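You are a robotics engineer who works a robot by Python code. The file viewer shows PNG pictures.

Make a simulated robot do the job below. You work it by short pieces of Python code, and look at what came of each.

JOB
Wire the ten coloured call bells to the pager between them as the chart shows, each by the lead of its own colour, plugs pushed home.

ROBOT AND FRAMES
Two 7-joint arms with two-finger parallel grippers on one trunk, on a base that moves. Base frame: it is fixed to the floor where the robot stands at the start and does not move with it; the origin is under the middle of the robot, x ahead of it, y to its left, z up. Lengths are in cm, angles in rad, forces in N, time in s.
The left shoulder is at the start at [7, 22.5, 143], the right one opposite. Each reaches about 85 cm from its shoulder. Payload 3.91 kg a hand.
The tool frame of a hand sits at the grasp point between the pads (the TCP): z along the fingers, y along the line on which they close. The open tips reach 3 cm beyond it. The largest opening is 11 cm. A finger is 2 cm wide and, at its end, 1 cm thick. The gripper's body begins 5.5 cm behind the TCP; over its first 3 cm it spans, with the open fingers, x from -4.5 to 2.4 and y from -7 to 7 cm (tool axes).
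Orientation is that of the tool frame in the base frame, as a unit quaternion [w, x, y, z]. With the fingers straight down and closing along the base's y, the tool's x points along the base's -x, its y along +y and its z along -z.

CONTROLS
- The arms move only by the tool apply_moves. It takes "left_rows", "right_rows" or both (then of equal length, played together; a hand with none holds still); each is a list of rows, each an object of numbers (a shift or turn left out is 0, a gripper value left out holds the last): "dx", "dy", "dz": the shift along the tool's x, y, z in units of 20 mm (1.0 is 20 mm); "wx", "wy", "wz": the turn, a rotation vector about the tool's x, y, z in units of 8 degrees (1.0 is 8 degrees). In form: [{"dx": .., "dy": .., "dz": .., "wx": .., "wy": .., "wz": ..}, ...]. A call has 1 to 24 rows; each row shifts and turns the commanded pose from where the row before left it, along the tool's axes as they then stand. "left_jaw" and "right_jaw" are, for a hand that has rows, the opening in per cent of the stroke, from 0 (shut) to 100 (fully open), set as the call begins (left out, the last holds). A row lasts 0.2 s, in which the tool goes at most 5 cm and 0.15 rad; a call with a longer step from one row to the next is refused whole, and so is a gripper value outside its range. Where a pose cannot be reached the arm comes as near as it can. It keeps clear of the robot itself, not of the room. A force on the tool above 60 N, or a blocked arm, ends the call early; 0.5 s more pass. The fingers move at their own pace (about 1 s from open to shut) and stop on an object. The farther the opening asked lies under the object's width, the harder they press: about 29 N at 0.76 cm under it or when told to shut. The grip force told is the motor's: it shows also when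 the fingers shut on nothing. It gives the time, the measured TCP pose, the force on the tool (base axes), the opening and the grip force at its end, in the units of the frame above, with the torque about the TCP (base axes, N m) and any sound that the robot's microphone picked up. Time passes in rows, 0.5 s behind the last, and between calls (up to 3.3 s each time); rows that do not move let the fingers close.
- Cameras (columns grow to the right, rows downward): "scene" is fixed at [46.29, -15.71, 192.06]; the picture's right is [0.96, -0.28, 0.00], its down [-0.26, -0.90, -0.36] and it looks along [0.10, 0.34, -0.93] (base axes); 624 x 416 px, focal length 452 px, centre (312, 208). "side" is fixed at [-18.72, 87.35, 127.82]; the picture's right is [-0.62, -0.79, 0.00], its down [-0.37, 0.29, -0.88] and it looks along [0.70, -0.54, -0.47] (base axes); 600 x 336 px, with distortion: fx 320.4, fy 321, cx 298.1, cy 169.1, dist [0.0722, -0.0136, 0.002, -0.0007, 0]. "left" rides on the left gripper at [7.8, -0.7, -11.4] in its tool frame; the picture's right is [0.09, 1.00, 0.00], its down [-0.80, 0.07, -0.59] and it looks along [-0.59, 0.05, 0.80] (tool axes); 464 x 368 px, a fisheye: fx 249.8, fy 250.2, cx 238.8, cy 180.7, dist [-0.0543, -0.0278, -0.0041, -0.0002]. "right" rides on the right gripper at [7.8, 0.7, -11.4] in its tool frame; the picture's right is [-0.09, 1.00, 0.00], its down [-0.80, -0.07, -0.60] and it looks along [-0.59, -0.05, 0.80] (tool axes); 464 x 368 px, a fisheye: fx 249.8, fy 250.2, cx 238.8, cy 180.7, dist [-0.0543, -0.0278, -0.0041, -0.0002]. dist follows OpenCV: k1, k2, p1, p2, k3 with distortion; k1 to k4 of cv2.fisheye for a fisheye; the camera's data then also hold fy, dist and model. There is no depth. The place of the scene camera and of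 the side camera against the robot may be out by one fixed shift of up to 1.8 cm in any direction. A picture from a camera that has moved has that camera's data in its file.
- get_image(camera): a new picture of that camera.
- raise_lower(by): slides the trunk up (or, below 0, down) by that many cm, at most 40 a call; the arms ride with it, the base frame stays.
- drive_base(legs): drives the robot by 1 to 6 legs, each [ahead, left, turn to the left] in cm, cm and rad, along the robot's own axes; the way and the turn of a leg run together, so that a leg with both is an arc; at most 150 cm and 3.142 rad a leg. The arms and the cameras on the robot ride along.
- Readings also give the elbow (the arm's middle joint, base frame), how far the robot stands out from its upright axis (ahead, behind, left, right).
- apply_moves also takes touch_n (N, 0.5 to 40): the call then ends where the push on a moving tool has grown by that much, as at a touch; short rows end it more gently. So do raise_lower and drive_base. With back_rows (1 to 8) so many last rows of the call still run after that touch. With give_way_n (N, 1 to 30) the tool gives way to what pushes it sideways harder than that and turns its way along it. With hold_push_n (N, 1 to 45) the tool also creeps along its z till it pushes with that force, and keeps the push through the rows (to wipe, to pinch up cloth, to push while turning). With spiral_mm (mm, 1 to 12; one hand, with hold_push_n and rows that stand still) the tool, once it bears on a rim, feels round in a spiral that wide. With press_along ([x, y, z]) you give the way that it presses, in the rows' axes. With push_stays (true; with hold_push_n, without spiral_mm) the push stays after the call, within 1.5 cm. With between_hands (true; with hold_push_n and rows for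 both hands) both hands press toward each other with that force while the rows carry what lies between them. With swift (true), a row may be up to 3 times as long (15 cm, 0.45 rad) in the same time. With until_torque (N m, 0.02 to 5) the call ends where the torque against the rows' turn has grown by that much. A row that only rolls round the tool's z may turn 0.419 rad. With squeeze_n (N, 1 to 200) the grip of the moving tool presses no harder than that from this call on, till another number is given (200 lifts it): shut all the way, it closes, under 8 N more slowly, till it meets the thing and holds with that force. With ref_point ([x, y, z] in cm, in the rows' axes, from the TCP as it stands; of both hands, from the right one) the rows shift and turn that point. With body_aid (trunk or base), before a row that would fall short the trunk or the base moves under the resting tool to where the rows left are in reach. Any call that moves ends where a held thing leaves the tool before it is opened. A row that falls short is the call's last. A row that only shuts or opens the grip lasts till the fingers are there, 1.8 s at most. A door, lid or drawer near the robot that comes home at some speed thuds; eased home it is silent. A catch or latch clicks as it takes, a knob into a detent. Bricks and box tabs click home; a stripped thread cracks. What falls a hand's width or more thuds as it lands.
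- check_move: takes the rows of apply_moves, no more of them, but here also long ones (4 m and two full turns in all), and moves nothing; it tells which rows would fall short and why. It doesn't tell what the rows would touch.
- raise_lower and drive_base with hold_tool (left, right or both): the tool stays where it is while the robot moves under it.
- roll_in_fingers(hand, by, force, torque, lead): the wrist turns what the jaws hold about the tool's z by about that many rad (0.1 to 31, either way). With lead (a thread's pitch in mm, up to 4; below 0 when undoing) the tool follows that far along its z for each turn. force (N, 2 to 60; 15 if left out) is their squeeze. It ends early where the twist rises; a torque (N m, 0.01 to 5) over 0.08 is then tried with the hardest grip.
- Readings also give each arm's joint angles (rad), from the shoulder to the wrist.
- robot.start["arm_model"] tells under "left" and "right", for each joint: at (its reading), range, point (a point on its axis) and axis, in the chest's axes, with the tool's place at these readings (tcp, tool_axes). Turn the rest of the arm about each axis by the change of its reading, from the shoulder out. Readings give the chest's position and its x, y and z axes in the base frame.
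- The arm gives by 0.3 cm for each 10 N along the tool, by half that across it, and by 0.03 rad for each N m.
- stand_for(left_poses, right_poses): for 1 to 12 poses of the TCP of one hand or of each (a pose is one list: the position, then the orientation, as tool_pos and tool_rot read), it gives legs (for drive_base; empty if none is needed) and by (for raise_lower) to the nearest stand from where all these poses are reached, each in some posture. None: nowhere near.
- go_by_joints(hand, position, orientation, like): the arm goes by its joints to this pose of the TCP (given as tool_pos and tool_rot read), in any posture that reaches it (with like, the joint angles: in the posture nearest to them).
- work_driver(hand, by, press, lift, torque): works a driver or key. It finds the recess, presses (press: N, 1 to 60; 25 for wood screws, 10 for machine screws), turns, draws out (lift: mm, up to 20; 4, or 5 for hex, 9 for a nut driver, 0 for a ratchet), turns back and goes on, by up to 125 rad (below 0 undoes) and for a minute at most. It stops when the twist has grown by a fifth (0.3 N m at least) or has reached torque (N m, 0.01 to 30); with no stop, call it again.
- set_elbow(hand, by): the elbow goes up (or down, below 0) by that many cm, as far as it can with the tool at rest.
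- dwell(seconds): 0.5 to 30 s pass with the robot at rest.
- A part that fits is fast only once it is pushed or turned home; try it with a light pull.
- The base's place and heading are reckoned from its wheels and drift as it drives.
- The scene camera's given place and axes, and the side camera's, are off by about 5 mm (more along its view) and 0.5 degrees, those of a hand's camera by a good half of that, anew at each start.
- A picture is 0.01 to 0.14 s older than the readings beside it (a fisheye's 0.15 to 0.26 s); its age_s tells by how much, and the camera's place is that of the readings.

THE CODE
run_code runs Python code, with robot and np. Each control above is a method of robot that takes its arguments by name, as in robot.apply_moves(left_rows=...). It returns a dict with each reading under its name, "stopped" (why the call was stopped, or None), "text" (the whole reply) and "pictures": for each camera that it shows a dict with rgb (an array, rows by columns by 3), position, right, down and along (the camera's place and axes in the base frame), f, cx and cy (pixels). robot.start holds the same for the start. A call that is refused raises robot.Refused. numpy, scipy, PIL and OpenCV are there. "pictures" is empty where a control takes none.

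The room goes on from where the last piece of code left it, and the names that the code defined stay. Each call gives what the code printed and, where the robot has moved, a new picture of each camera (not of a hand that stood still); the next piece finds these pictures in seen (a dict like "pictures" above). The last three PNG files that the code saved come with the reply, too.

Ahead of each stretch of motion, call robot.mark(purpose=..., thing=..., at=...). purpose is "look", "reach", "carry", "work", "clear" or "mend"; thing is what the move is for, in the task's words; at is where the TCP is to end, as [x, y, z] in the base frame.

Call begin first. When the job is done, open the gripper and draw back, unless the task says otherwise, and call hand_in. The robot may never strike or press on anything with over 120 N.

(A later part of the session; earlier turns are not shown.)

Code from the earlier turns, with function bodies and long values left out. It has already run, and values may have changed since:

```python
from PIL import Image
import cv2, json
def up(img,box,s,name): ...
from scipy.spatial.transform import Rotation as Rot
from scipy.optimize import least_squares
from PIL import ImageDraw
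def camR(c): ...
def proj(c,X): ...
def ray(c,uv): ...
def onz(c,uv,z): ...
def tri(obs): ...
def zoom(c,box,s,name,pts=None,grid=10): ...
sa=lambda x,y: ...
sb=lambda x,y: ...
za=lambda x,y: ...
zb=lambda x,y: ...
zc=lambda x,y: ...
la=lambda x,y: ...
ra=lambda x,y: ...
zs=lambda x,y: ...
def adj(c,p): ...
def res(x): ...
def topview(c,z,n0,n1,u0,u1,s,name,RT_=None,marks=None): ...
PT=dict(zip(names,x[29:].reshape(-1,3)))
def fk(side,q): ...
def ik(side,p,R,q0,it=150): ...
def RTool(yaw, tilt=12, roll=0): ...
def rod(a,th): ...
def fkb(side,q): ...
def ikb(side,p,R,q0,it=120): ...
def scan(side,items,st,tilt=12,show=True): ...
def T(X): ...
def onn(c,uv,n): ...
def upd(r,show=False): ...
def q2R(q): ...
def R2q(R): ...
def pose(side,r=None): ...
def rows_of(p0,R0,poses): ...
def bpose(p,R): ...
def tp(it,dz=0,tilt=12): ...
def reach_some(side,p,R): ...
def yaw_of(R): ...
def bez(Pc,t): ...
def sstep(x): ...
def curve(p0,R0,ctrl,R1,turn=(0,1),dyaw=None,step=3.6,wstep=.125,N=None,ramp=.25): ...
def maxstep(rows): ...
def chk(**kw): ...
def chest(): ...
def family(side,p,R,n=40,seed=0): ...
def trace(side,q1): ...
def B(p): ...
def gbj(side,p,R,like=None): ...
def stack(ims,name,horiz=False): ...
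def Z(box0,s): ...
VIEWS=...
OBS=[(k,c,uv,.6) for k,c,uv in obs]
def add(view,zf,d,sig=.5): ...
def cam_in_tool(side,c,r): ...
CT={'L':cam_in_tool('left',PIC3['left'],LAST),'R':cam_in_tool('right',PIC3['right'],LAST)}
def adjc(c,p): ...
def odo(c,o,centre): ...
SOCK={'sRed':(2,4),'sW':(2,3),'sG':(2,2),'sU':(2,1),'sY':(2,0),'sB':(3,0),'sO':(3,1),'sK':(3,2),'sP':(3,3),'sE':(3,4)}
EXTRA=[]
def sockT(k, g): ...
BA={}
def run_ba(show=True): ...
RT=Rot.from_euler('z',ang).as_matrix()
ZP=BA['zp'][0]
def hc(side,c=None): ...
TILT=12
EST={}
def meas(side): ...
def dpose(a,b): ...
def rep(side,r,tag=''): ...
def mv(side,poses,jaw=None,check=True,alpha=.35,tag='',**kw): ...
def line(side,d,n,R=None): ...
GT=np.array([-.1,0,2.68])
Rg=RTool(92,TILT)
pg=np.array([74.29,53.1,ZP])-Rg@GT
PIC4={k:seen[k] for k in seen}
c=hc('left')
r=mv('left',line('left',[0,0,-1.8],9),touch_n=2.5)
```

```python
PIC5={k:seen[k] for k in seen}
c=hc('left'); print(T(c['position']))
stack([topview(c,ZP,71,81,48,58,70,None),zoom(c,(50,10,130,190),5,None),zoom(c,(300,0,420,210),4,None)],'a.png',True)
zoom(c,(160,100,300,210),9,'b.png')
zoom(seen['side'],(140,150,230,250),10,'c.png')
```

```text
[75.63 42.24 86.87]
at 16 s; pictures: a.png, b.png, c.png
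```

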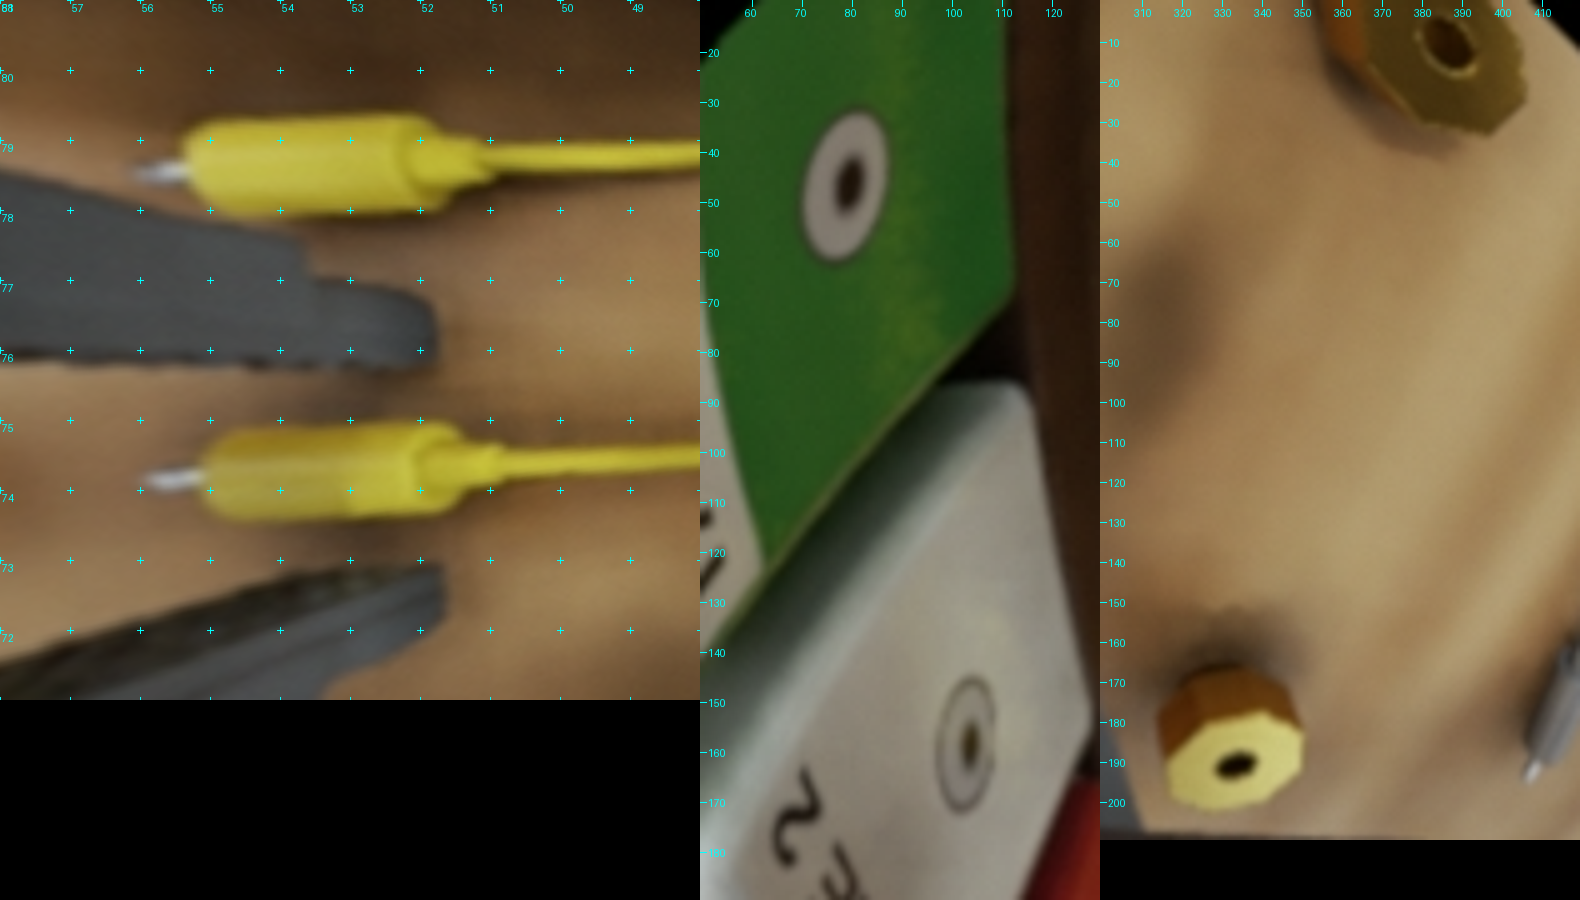

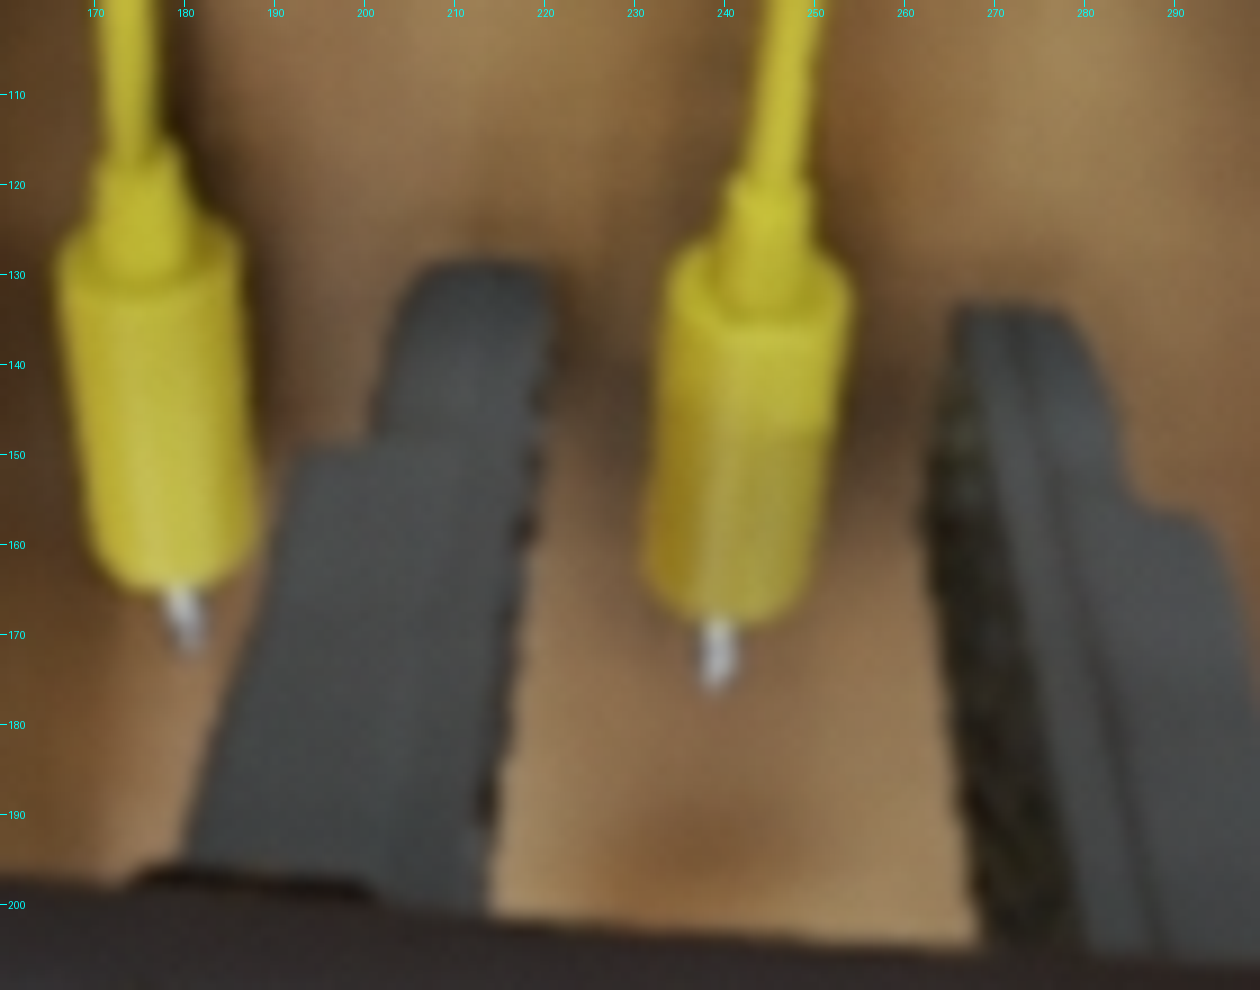

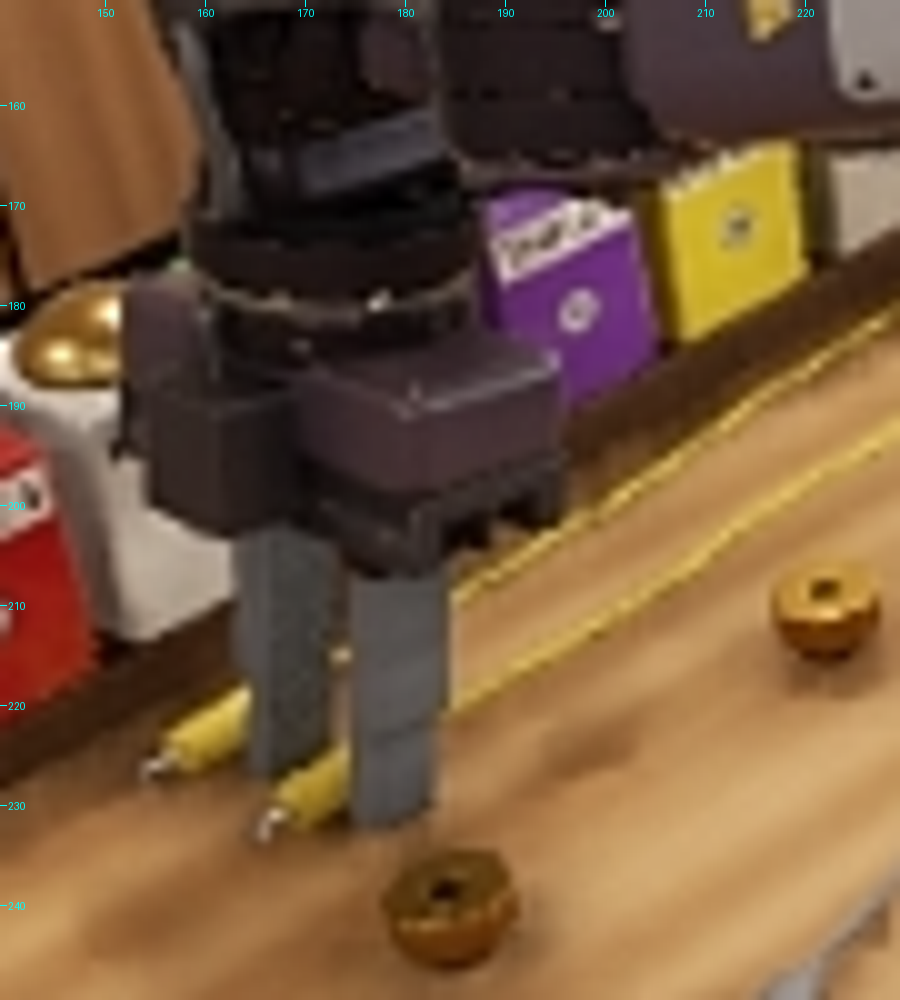

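```python
VIEWS['L4']=('L',PIC4['left'],1); VIEWS['L5']=('L',PIC5['left'],1)
add('L4',Z((60-700/5,10),5),{'sG':(863,152),'sW':(955,676)},.35); add('L4',Z((300-1100/4,0),4),{'nut1':(1402,35),'nut2':(1219,720)},.6)
add('L4',Z((160,90),9),{'yel1':(185,410),'yel2':(737,435)},.6)
add('L5',Z((50-700/5,10),5),{'sG':(845,187),'sW':(966,745)},.35); add('L5',Z((300-1100/4,0),4),{'nut1':(1447,46),'nut2':(1236,765)},.6)
add('L5',Z((160,100),9),{'yel1':(160,405),'yel2':(745,440)},.6)
run_ba()
r=mv('left',line('left',[0,0,.04],1),jaw=0)
```

```text
rms 0.51
shift [0.3388, 1.2469, -0.6511] +- [0.487, 0.442, 0.502]
cS [0.1235, 0.0152, 0.5727, 0.0025, -0.0035, 0.0022] +- [0.394, 0.362, 0.493, 0.003, 0.004, 0.002]
cD [-0.0503, 0.046, -0.9534, 0.0012, 0.0014, -0.0038] +- [0.355, 0.369, 0.603, 0.002, 0.002, 0.003]
cL [-0.2601, 0.1709, -0.5159, 0.0062, -0.0032, 0.0051] +- [0.06, 0.087, 0.141, 0.003, 0.002, 0.002]
cR [-0.1441, 0.0853, 0.8616, -0.0, 0.0015, -0.002] +- [0.053, 0.071, 0.131, 0.003, 0.003, 0.002]
g [0.3098, 81.8569, 11.7913, 78.6783, 3.0083, 20.0973, 6.2967, 0.0224] +- [0.001, 0.079, 0.119, 0.157, 0.018, 0.072, 0.025, 0.056]
zp [74.3857] +- [0.163]
fing [0.9348, 3.0158, 5.5299] +- [0.022, 0.096, 0.04]
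o0 [0.0906, 0.148, 0.0001] +- [0.169, 0.194, 0.002]
fingers [ 1.1  0.2  0.3  3.1 -0.6 -0.3 -0.3 -0.7 -0.2  0.2  0.4  0.3 -0.6  0.   0.2 -0.2]
 t 17.2 left at [74.35 52.39 77.13] F [-0.03  0.22 -0.4 ] M [ 0.03  0.01 -0.03] w 1.16 g 29.3 q [0.154, 0.314, 0.375, 1.257, -0.255, -1.435, 1.435]
    >> left joints allow a turn about the tool's z of: [6.109, -4.538]
    off goal [ 0.04 -0.05 -0.04  0.    0.    0.  ]
at 17 s; pictures: scene, left, side
```

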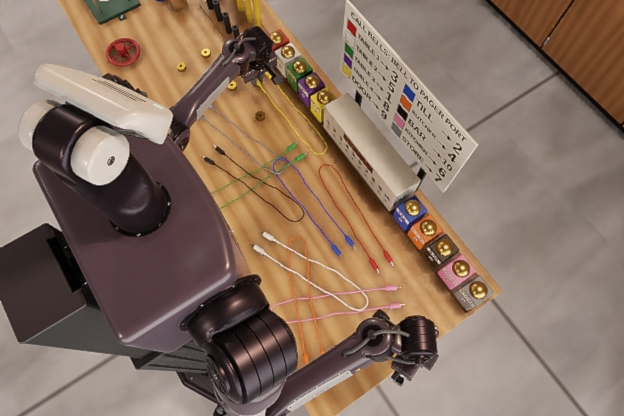

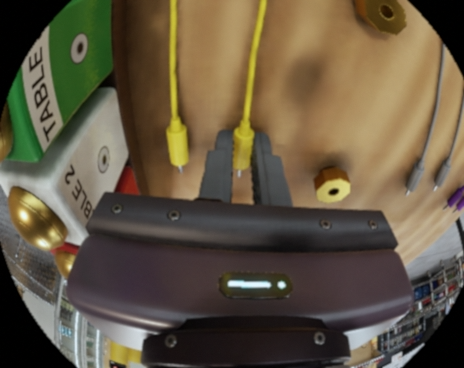

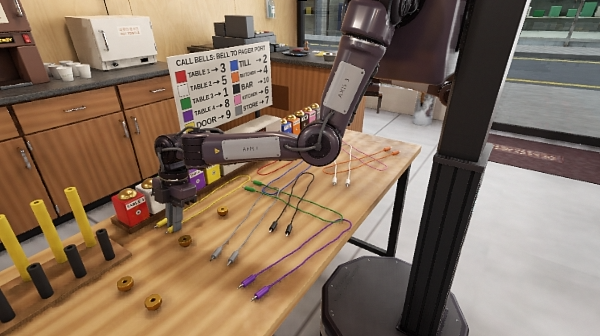

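```python
from scipy.optimize import minimize
from scipy.ndimage import gaussian_filter, map_coordinates
PR,PL,PIN,PINR,BOOT=.65,3.0,1.4,.175,.95
def plug_hulls(c,ctr,a):
    a=np.array(a,float); e1=np.cross(a,[0,0,1.]); 
    if np.linalg.norm(e1)<.3: e1=np.cross(a,[0,1.,0])
    e1/=np.linalg.norm(e1); e2=np.cross(a,e1); th=np.linspace(0,2*np.pi,32,endpoint=False); cir=np.cos(th)[:,None]*e1+np.sin(th)[:,None]*e2
    ring=lambda s,r:ctr+s*a+r*cir
    parts={'body':np.vstack([ring(-PL/2,PR),ring(PL/2,PR)]),'boot':np.vstack([ring(-PL/2,.38),ring(-PL/2-BOOT,.3)]),'pin':np.vstack([ring(PL/2,PINR),ring(PL/2+PIN-.15,PINR),ring(PL/2+PIN,.06)])}
    out={k:cv2.convexHull(proj(c,v).astype(np.float32))[:,0] for k,v in parts.items()}; out['rear']=proj(c,ring(-PL/2,PR)); return out
def draw_polys(im,polys,box,s,col=(0,255,0)):
    d=ImageDraw.Draw(im)
    for h in polys:
        q=[((u-box[0]+.5)*s,(v-box[1]+.5)*s) for u,v in h]; d.line(q+q[:1],fill=col)
    return im
def ctool(side,img=None):
    h=side[0].upper(); c=adjc(CT[h],np.array(BA['c'+h])); c['rgb']=seen[side]['rgb'] if img is None else img; return c
def axisT(tilt): return np.array([-np.cos(np.radians(tilt)),0,np.sin(np.radians(tilt))])
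ZP=74.48
p,R=EST['left']; G=R.T@(np.array([74.29,53.1,ZP])-p); print(G)
c=ctool('left'); box=(205,105,285,205)
ims=[zoom(c,box,9,None),draw_polys(zoom(c,box,9,None),plug_hulls(c,np.array([G[0],0,G[2]]),axisT(12)).values(),box,9)]
stack(ims,'a.png',True)
def sock(k): return T(PT[k])
HELD={'left':dict(G=np.array([G[0],0,G[2]]),tilt=12.)}
def tipT(side): h=HELD[side]; return h['G']+(PL/2+PIN)*axisT(h['tilt'])
def prepose(side,k,gap,off=(0,0,0)):
    R=RTool(0,HELD[side]['tilt']); return sock(k)+np.array(off)-[gap,0,0]-R@tipT(side),R
pp,Rp=prepose('left','p9',1.0); print(pp)
cv=curve(p,R,[p+[-1,0,13],[64,30,90],[66,pp[1],88],pp+[-5,0,.5],pp],Rp,turn=(.08,.7))
print(len(cv),np.array([a for a,b in cv])[::2]); rows=rows_of(p,R,cv); print(maxstep(rows)); chk(left_rows=rows)
```

```text
[-0.09  0.01  2.76]
[77.32  1.27 81.36]
24 [[74.25 52.39 77.97]
 [73.47 51.02 81.65]
 [71.69 46.01 85.26]
 [70.36 40.83 86.79]
 [69.43 36.02 87.51]
 [68.75 31.29 87.82]
 [68.3  26.35 87.84]
 [68.11 20.8  87.54]
 [68.47 14.12 86.72]
 [69.81  7.56 85.26]
 [73.03  2.38 82.94]
 [76.53  1.28 81.49]]
(np.float64(3.4311167448927185), np.float64(0.11916313214965606))
check: every row is in reach
at 17 s; pictures: scene, side, a.png
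```

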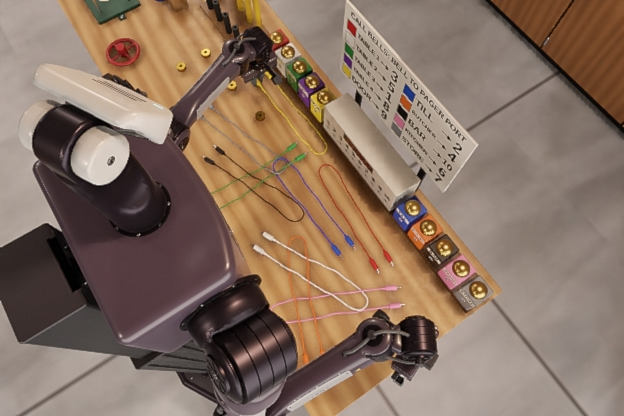

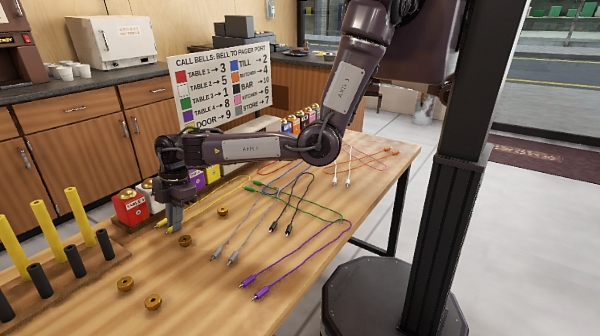

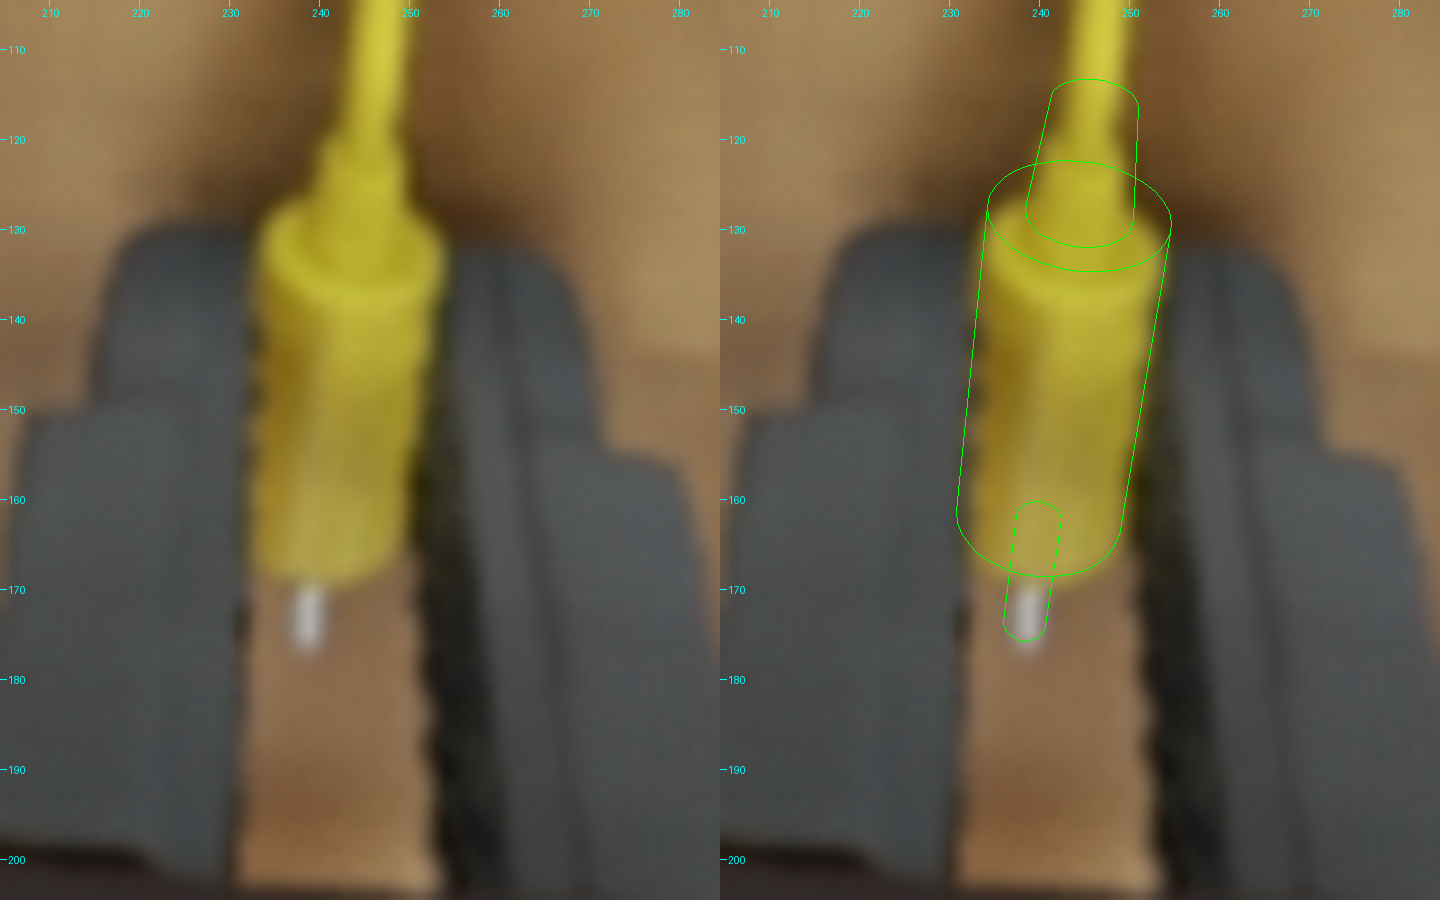

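```python
PL=2.9; BOOT=.7
HELD['left']['G']=np.array([-.26,0,2.74])
pp,Rp=prepose('left','p9',1.1)
cv=curve(p,R,[p+[-1,0,13],[64,30,90],[66,pp[1],88],pp+[-5,0,.5],pp],Rp,turn=(.08,.7))
robot.mark(purpose='carry',thing='yellow plug to pager port 9',at=B(pp))
r=mv('left',cv)
```

```text
t 23.1 left at [77.22  1.14 81.33] F [ 0.13 -0.25 -0.6 ] M [ 0.03  0.   -0.02] w 1.16 g 28.6 q [0.309, 0.009, -0.585, 1.407, -0.614, -1.461, 1.196]
    >> left joints allow a turn about the tool's z of: [6.109, -2.793]
    off goal [ 0.12 -0.13  0.03 -0.15 -0.07  0.07]
at 23 s; pictures: scene, left, side
```

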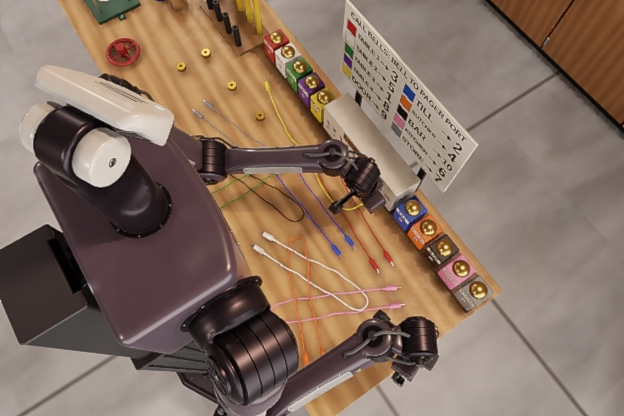

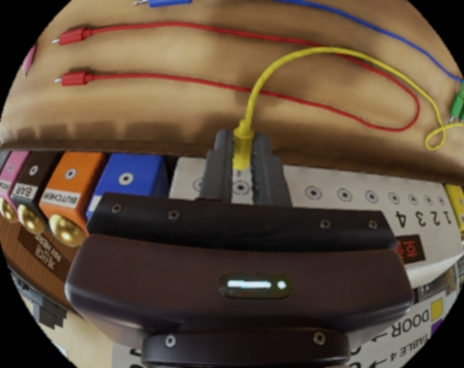

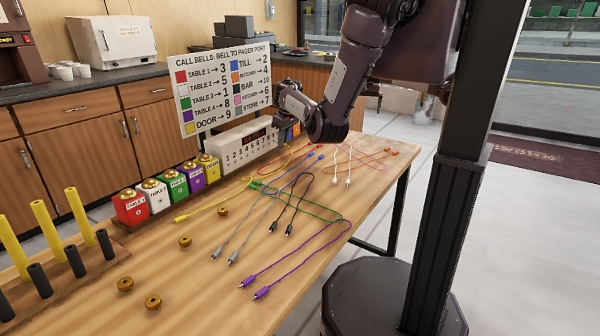

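```python
PIC6={k:seen[k] for k in seen}
def faceview(c,n,u0,u1,z0,z1,s):
    us=np.arange(u1,u0,-1/s); zs=np.arange(z1,z0,-1/s); U,Zz=np.meshgrid(us,zs)
    X=np.stack([np.full(U.size,n),U.ravel(),Zz.ravel()],1)@RT.T
    uv=proj(c,X).astype(np.float32).reshape(*U.shape,2)
    return cv2.remap(c['rgb'],uv[...,0],uv[...,1],cv2.INTER_CUBIC)
c=hc('left'); NF=BA['g'][1]; ZS=BA['g'][3]
fv=Image.fromarray(faceview(c,NF,-11,19,76,81.5,50)); d=ImageDraw.Draw(fv)
for k in SOCK:
    s=sock(k); x,y=(19-s[1])*50,(81.5-s[2])*50; d.line([x-5,y,x+5,y],fill=(0,255,0)); d.line([x,y-5,x,y+5],fill=(0,255,0))
box=(205,115,285,210); ct=ctool('left')
im=draw_polys(zoom(c,box,9,None,pts=proj(c,[PT['p9']])),plug_hulls(ct,HELD['left']['G'],axisT(12)).values(),box,9)
stack([fv,stack([zoom(c,box,9,None),im],None,True)],'a.png')
```

```text
at 23 s; pictures: a.png
```

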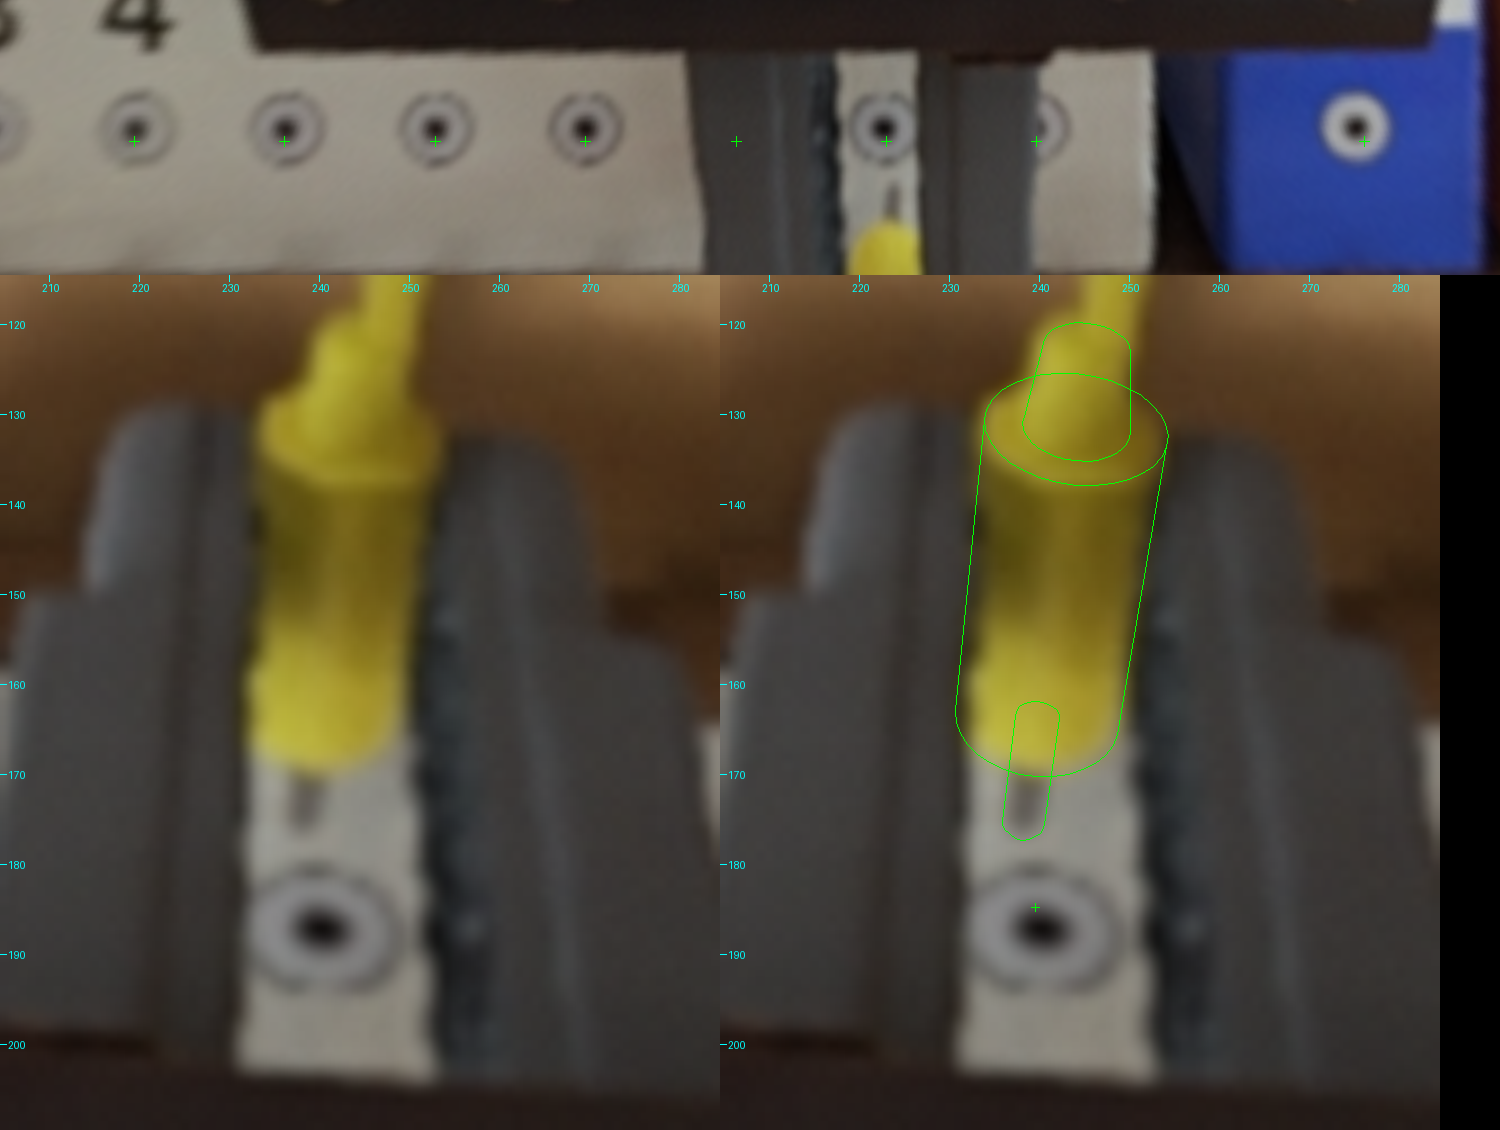

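```python
def ring_tpl(s):
    r=int(.52*s); y,x=np.mgrid[-r:r+1,-r:r+1]/s; rr=np.hypot(x,y)
    t=gaussian_filter(np.where(rr<.22,0.,1.),.07*s); return t.astype(np.float32),(rr<=.52).astype(np.float32)
def find_sockets(c,keys=None,win=.9,thr=.8):
    out={}; s=40; t,m=ring_tpl(s); h=t.shape[0]//2
    for k in (keys or SOCK):
        S=sock(k); uv=proj(c,PT[k])[0]; dv=PT[k]-c['position']; dist=np.linalg.norm(dv)
        if not(8<uv[0]<c['rgb'].shape[1]-8 and 6<uv[1]<c['rgb'].shape[0]-6) or dist>34 or dv@c['along']/dist<.55 or dv@RT[:,0]/dist<.3: continue
        w=win+.55; f=faceview(c,S[0],S[1]-w,S[1]+w,S[2]-w,S[2]+w,s).astype(np.float32); g=f.mean(2)
        M=np.nan_to_num(cv2.matchTemplate(g,t,cv2.TM_CCOEFF_NORMED,mask=m),nan=0,posinf=0,neginf=0); M[M>1.01]=0
        i,j=np.unravel_index(M.argmax(),M.shape)
        if M[i,j]<thr or i in(0,M.shape[0]-1) or j in(0,M.shape[1]-1): continue
        pa=g[i:i+2*h+1,j:j+2*h+1]
        if pa[m>0].max()-pa[h,h]<25: continue
        di=(M[i-1,j]-M[i+1,j])/(2*(M[i-1,j]-2*M[i,j]+M[i+1,j])); dj=(M[i,j-1]-M[i,j+1])/(2*(M[i,j-1]-2*M[i,j]+M[i,j+1]))
        X=np.array([S[0],S[1]+w-(j+dj+h)/s,S[2]+w-(i+di+h)/s])
        out[k]=(proj(c,RT@X)[0],float(M[i,j]),X-S)
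    return out
fs=find_sockets(c)
for k,v in fs.items(): print(k,v[0],round(v[1],2),v[2])
VIEWS['L6']=('L',PIC6['left'],1)
for k,v in fs.items(): OBS.append((k,'L6',tuple(v[0]),.3))
EXTRA.append(lambda g,X:(g('g')[[4,6]]-[3,6.3])/[.003,.01])
EXTRA.append(lambda g,X:(g('zp')[0]-.65+.2+.978*g('fing')[1]-77.06)/.12)
run_ba()
```

```text
sB [125.49 178.08] 0.99 [0.   0.19 0.27]
sO [ 69.9  173.14] 0.97 [0.   0.22 0.28]
sK [ 33.03 169.75] 0.9 [0.   0.29 0.3 ]
p1 [440.92 200.24] 0.9 [0.   0.02 0.19]
p2 [428.38 199.55] 0.93 [0.   0.03 0.19]
p3 [412.94 198.64] 0.95 [0.   0.02 0.19]
p4 [394.23 197.58] 0.97 [0.   0.02 0.2 ]
p5 [371.5  196.22] 0.98 [0.   0.02 0.21]
p6 [344.51 194.54] 0.98 [0.   0.02 0.22]
p7 [313.12 192.47] 0.99 [0.   0.02 0.23]
p9 [240.32 187.22] 0.98 [0.   0.06 0.24]
rms 0.51
shift [0.3762, 1.3322, -0.5582] +- [0.476, 0.436, 0.492]
cS [0.1087, -0.0093, 0.7048, 0.0032, -0.0034, 0.0016] +- [0.387, 0.361, 0.481, 0.003, 0.003, 0.002]
cD [-0.034, 0.0232, -0.7529, 0.0011, 0.0008, -0.004] +- [0.355, 0.367, 0.573, 0.002, 0.002, 0.002]
cL [-0.243, 0.1915, -0.5919, 0.0058, -0.0019, 0.0042] +- [0.049, 0.087, 0.109, 0.003, 0.002, 0.001]
cR [-0.1571, 0.1007, 0.7898, -0.0003, 0.0007, -0.0022] +- [0.051, 0.07, 0.126, 0.003, 0.003, 0.002]
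g [0.3096, 81.8387, 11.802, 78.7884, 3.0007, 20.0229, 6.2991, 0.0048] +- [0.001, 0.064, 0.106, 0.12, 0.003, 0.039, 0.009, 0.037]
zp [74.5148] +- [0.122]
fing [0.9389, 3.0165, 5.5537] +- [0.022, 0.096, 0.04]
o0 [0.1525, 0.2037, 0.0003] +- [0.163, 0.186, 0.002]
fingers [ 1.1  0.3  0.3  3.2 -0.6 -0.4 -0.3 -0.8 -0.3  0.1  0.3  0.3 -0.6  0.   0.2 -0.2]
at 23 s; pictures: none, as the robot has not moved
```

```python
NF=BA['g'][1]; ZS=BA['g'][3]; ZP=BA['zp'][0]
def tool_from_cam(side,c):
    ct=ctool(side,c['rgb']); R=camR(c).T@camR(ct); return RT.T@(np.array(c['position'])-R@ct['position']),RT.T@R
def locate(side,pic=None,sig=.12,show=True,win=.9):
    c0=hc(side,pic); fs=find_sockets(c0,win=win); ks=list(fs)
    if not ks: print('no sockets seen'); return tool_from_cam(side,c0),c0,fs
    f=lambda x:np.r_[((proj(adjc(c0,x),[PT[k] for k in ks])-[fs[k][0] for k in ks])/.3).ravel(),x/[sig,sig,sig,.002,.002,.002]]
    s=least_squares(f,np.zeros(6),loss='soft_l1',x_scale=[.1,.1,.1,.002,.002,.002]); c=adjc(c0,s.x)
    e=s.fun[:-6].reshape(-1,2)*.3
    tp=tool_from_cam(side,c)
    if show: print('sockets',ks,'max px',np.abs(e).max().round(2),'fit-reading',dpose(tp,tool_from_cam(side,c0)),'fit-EST',dpose(tp,EST[side]))
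    return tp,c,fs
tp,c,fs=locate('left')
tip=tp[0]+tp[1]@tipT('left'); print('socket-tip',sock('p9')-tip,'pin dir',tp[1]@axisT(12))
```

```text
sockets ['sB', 'sO', 'sK', 'p1', 'p2', 'p3', 'p4', 'p5', 'p6', 'p7', 'p9'] max px 0.11 fit-reading [-0.04 -0.03 -0.14  0.01  0.03 -0.07] fit-EST [ 0.11 -0.18 -0.15 -0.06  0.07 -0.06]
socket-tip [0.92 0.26 0.26] pin dir [ 1. -0. -0.]
at 23 s; pictures: none, as the robot has not moved
```

```python
def approach(side,d,depth,R=None,step=.3):
    p,R0=EST[side]; R=R0 if R is None else R; d=np.array(d); out=[]
    a=max(d[0]-.35,0)
    out.append((p+[a*.45,d[1]*.7,d[2]*.7],R)); out.append((p+[a,d[1],d[2]],R))
    n=int(np.ceil((d[0]+depth-a)/step))
    for k in range(1,n+1): out.append((p+[a+(d[0]+depth-a)*k/n,d[1],d[2]],R))
    return out
d=sock('p9')-tip; P0=EST['left'][0].copy()
robot.mark(purpose='work',thing='yellow plug into pager port 9',at=B(P0+d+[1.4,0,0]))
r=mv('left',approach('left',d,1.5,step=.2),touch_n=4)
print('went',meas('left')[0]-P0)
```

```text
STOPPED: stopped in row 9 (left hand): the force on the tool changed by as much as was asked; the commanded pose now lies on the row's line, as far along as the tool got
 t 25.3 left at [78.43  1.29 81.46] F [ 0.47 -2.46 -1.3 ] M [-0.05  0.08 -0.09] w 1.16 g 28.6 q [0.337, -0.003, -0.564, 1.37, -0.616, -1.452, 1.173]
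    >> left joints allow a turn about the tool's z of: [6.109, -2.618]
    >> stopped in row 9 (left hand): the force on the tool changed by as much as was asked; the commanded pose now lies on the row's line, as far along as the tool got
    off goal [-1.13 -0.19 -0.11 -0.18 -0.02 -0.21]
went [1.29 0.06 0.15]
at 25 s; pictures: scene, left, side
```

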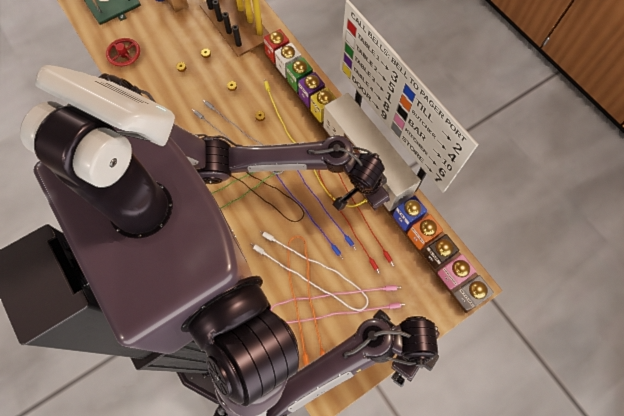

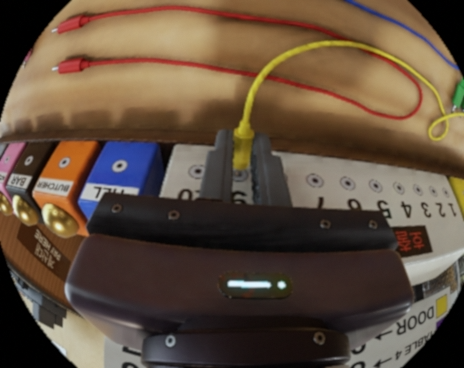

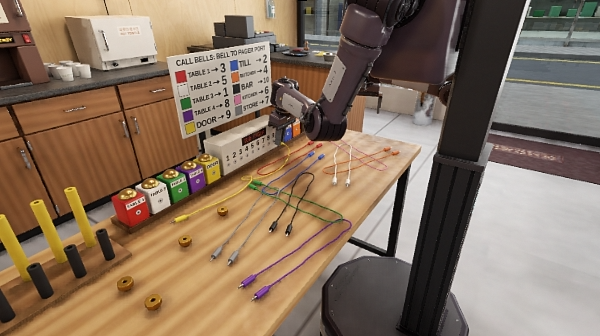

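```python
BOX={'left':(212,115,276,205),'right':(208,115,272,205)}
def held_view(side,k=None,name='a.png',c=None,s=8):
    ct=ctool(side); box=BOX[side]
    im=draw_polys(zoom(ct,box,s,None,pts=None if c is None else proj(c,[PT[k]])),plug_hulls(ct,HELD[side]['G'],axisT(HELD[side]['tilt'])).values(),box,s)
    return stack([zoom(ct,box,s,None),im],name,True)
def status(side,k,name='a.png',**kw):
    tp,c,fs=locate(side,**kw); tip=tp[0]+tp[1]@tipT(side); d=sock(k)-tip
    print('socket-tip',d,'pin dir',np.round(tp[1]@axisT(HELD[side]['tilt']),3))
    if name: held_view(side,k,name,c)
    return d,tp
d,tp=status('left','p9')
```

```text
sockets ['sB', 'sO', 'sK', 'p1', 'p2', 'p3', 'p4', 'p5', 'p6', 'p7', 'p10'] max px 0.15 fit-reading [ 0.22 -0.14 -0.07 -0.1  -0.02 -0.08] fit-EST [ 0.17  0.07 -0.16 -0.06  0.13 -0.04]
socket-tip [-0.43 -0.04  0.12] pin dir [ 1. -0. -0.]
at 25 s; pictures: a.png
```

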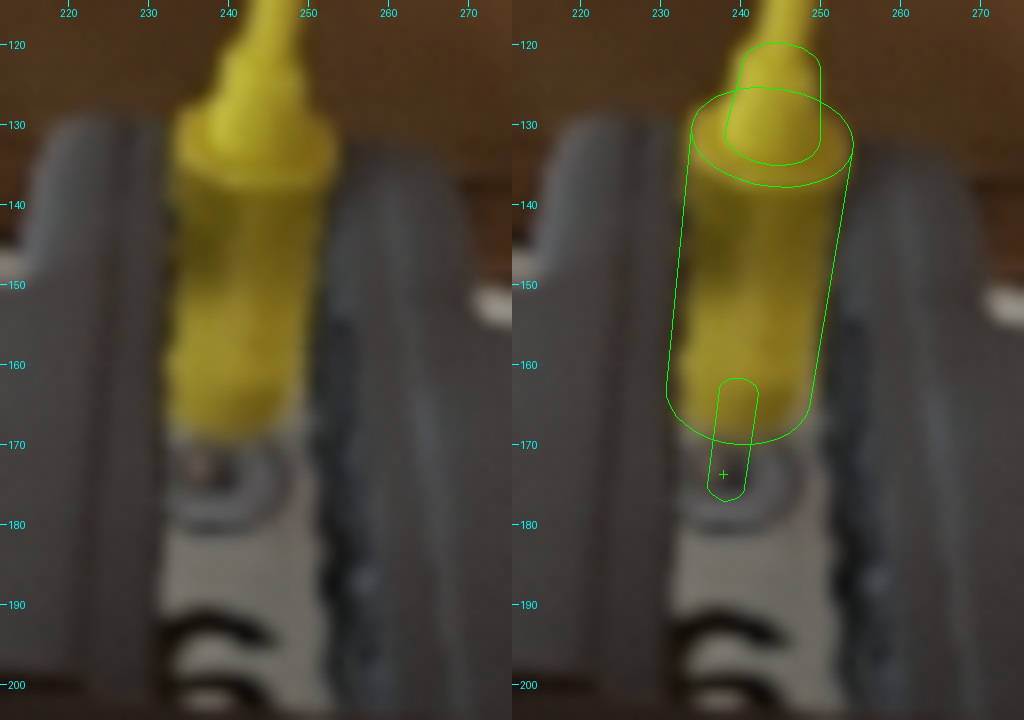

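```python
p,R=EST['left']
r=mv('left',[(p+[0,-.07,-.03],R)]*4,hold_push_n=15,press_along=[float(a) for a in axisT(12)])
print('went',meas('left')[0]-P0)
```

```text
t 26.6 left at [79.18  1.38 81.54] F [-8.59 -0.61  1.4 ] M [ 0.    0.17 -0.05] w 1.16 g 28.6 q [0.363, -0.017, -0.555, 1.326, -0.613, -1.449, 1.159]
    >> left joints allow a turn about the tool's z of: [6.109, -2.269]
    off goal [ 0.74  0.16  0.11  0.31  0.41 -0.08]
went [2.03 0.15 0.23]
at 27 s; pictures: scene, left, side
```

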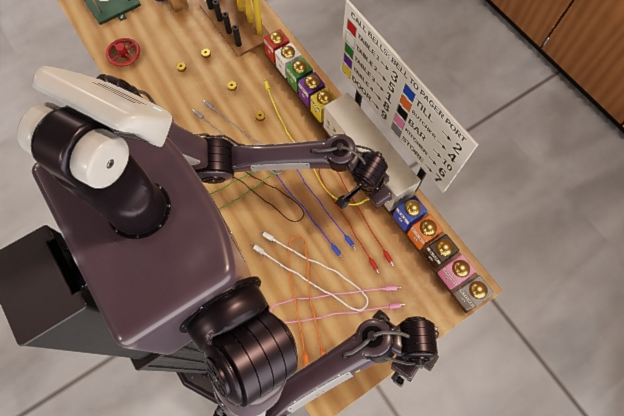

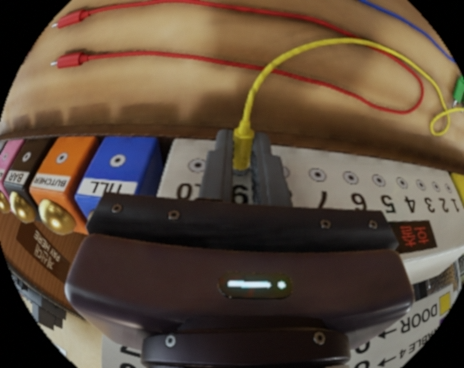

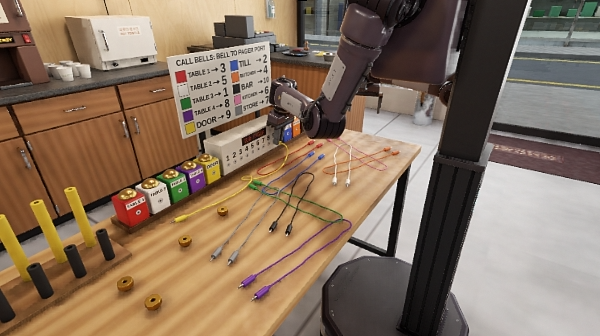

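```python
d,tp=status('left','p9')
```

```text
sockets ['sB', 'sO', 'p1', 'p2', 'p3', 'p4', 'p5', 'p6', 'p7', 'p10'] max px 0.11 fit-reading [-0.06 -0.02 -0.11 -0.03  0.02 -0.09] fit-EST [ 0.11 -0.04 -0.22 -0.12  0.11  0.02]
socket-tip [-1.09 -0.02  0.13] pin dir [ 1.   -0.   -0.01]
at 27 s; pictures: a.png
```

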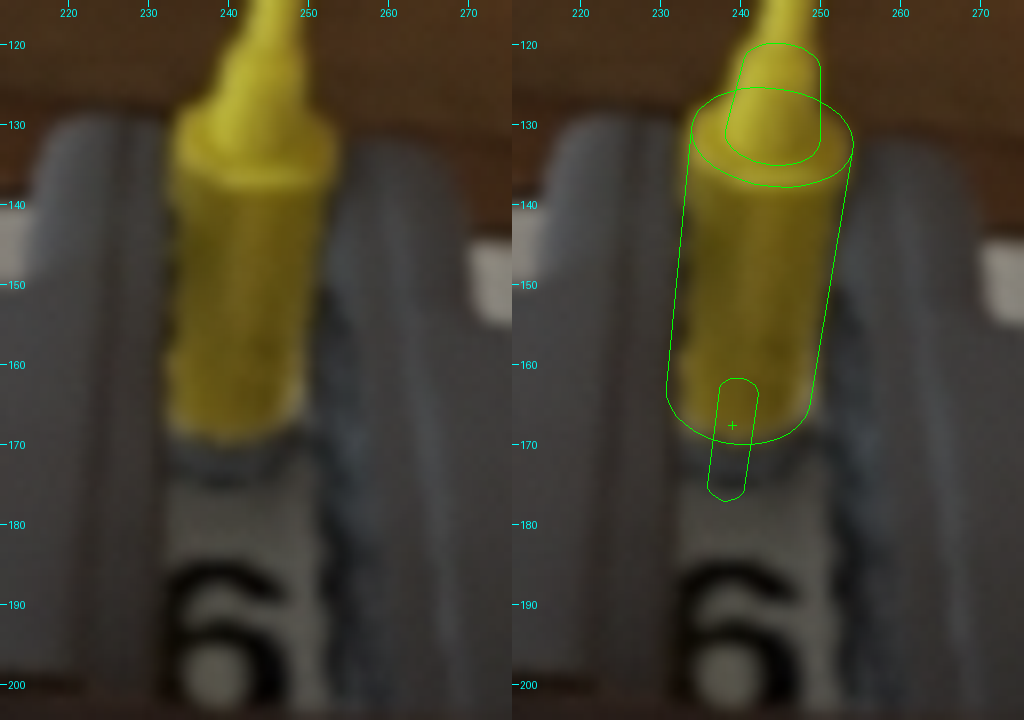

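```python
p,R=EST['left']
r=mv('left',[(p,R)]*8,hold_push_n=18,press_along=[float(a) for a in axisT(12)])
print('went',meas('left')[0]-P0)
```

```text
t 28.5 left at [79.67  1.57 81.53] F [-18.15  -2.59   2.9 ] M [-0.07  0.28 -0.01] w 1.16 g 29.1 q [0.382, -0.028, -0.546, 1.293, -0.613, -1.443, 1.147]
    >> left joints allow a turn about the tool's z of: [6.109, -2.094]
    >> heard: snap
    off goal [ 0.49  0.19 -0.01  0.15  0.32  0.13]
went [2.52 0.34 0.22]
at 29 s; pictures: scene, left, side
```

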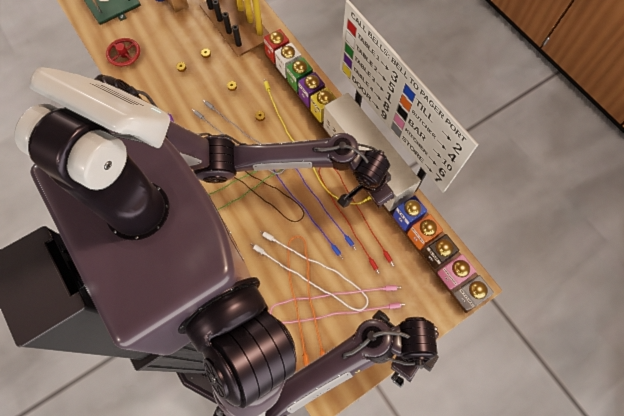

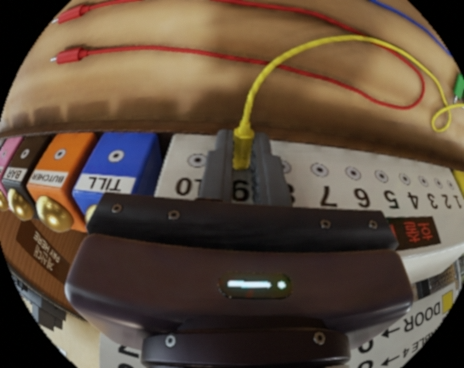

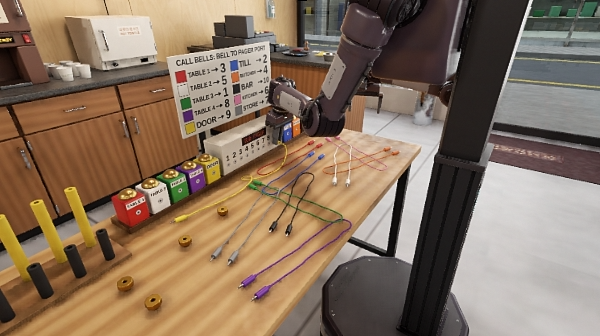

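```python
d,tp=status('left','p9')
```

```text
sockets ['sB', 'sO', 'p1', 'p2', 'p3', 'p4', 'p5', 'p6', 'p7', 'p10'] max px 0.11 fit-reading [-0.01 -0.04 -0.03 -0.05  0.01 -0.02] fit-EST [ 0.14 -0.23 -0.2  -0.22  0.06 -0.23]
socket-tip [-1.6  -0.02  0.13] pin dir [ 1.   -0.01 -0.01]
at 29 s; pictures: a.png
```

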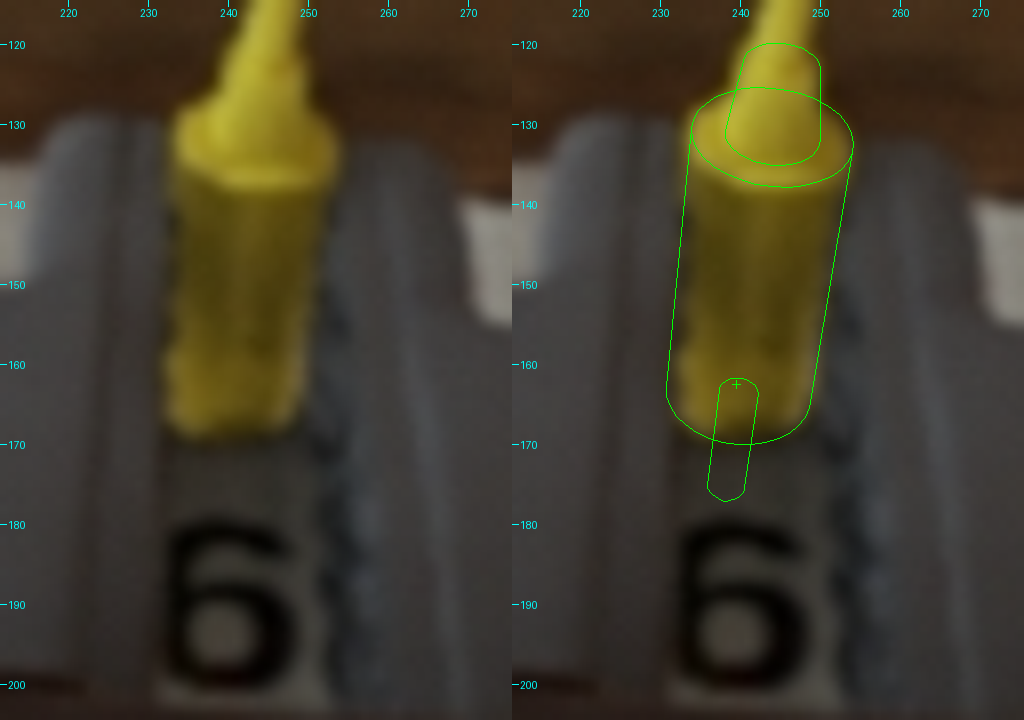

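```python
Geff=tp[1].T@(sock('p9')+[1.4-PL/2-PIN,0,0]-tp[0]); print('G eff',Geff)
r=robot.get_image(camera='left'); print(r.keys()); print(r['text'])
r=upd(robot.dwell(seconds=.5)); rep('left',r); print(r['text'])
```

```text
G eff [-0.08 -0.04  2.61]
dict_keys(['stopped', 'text', 'taken', 'pictures'])
taken
 t 29.0 left at [79.68  1.56 81.53] F [-17.79  -1.13   2.5 ] M [-0.05  0.3  -0.01] w 1.16 g 28.5 q [0.382, -0.03, -0.545, 1.293, -0.614, -1.443, 1.147]
time_s: 29.0
left_tool_pos: [75.41, 25.77, 81.53]
left_tool_rot: [0.097, -0.151, 0.984, 0.016]
left_contact_force: [-16.6, -6.5, 2.5]
left_mean force: [-16.15, -6.74, 2.71]
left_moment: [-0.14, 0.27, -0.01]
left_width: 1.16
left_gripper_force: 28.5
left_joint angles: [0.382, -0.03, -0.545, 1.293, -0.614, -1.443, 1.147]
left_elbow: [38.75, 36.32, 100.5]
right_tool_pos: [69.84, -15.97, 86.95]
right_tool_rot: [0.094, 0.44, 0.892, -0.047]
right_contact_force: [0.7, -0.6, 0.2]
right_mean force: [-0.33, 0.49, 0.16]
right_moment: [0.01, 0.01, -0.01]
right_width: 11.0
right_gripper_force: 0.1
right_joint angles: [-0.389, 0.199, 0.183, 2.126, 0.513, -1.693, 0.632]
right_elbow: [33.01, -17.77, 99.79]
trunk travel left (down, up): [-77.2, 16.8]
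robot x, y, heading: [26.42, 10.55, 0.312]
stands out: [54.7, 26.5, 28.6, 42.0]
chest position: [26.38, 10.29, 127.69]
chest axes: [[0.9525, 0.3044, 0.0003], [-0.3044, 0.9525, 0.0014], [0.0001, -0.0014, 1.0]]
at 29 s; pictures: scene, side
```

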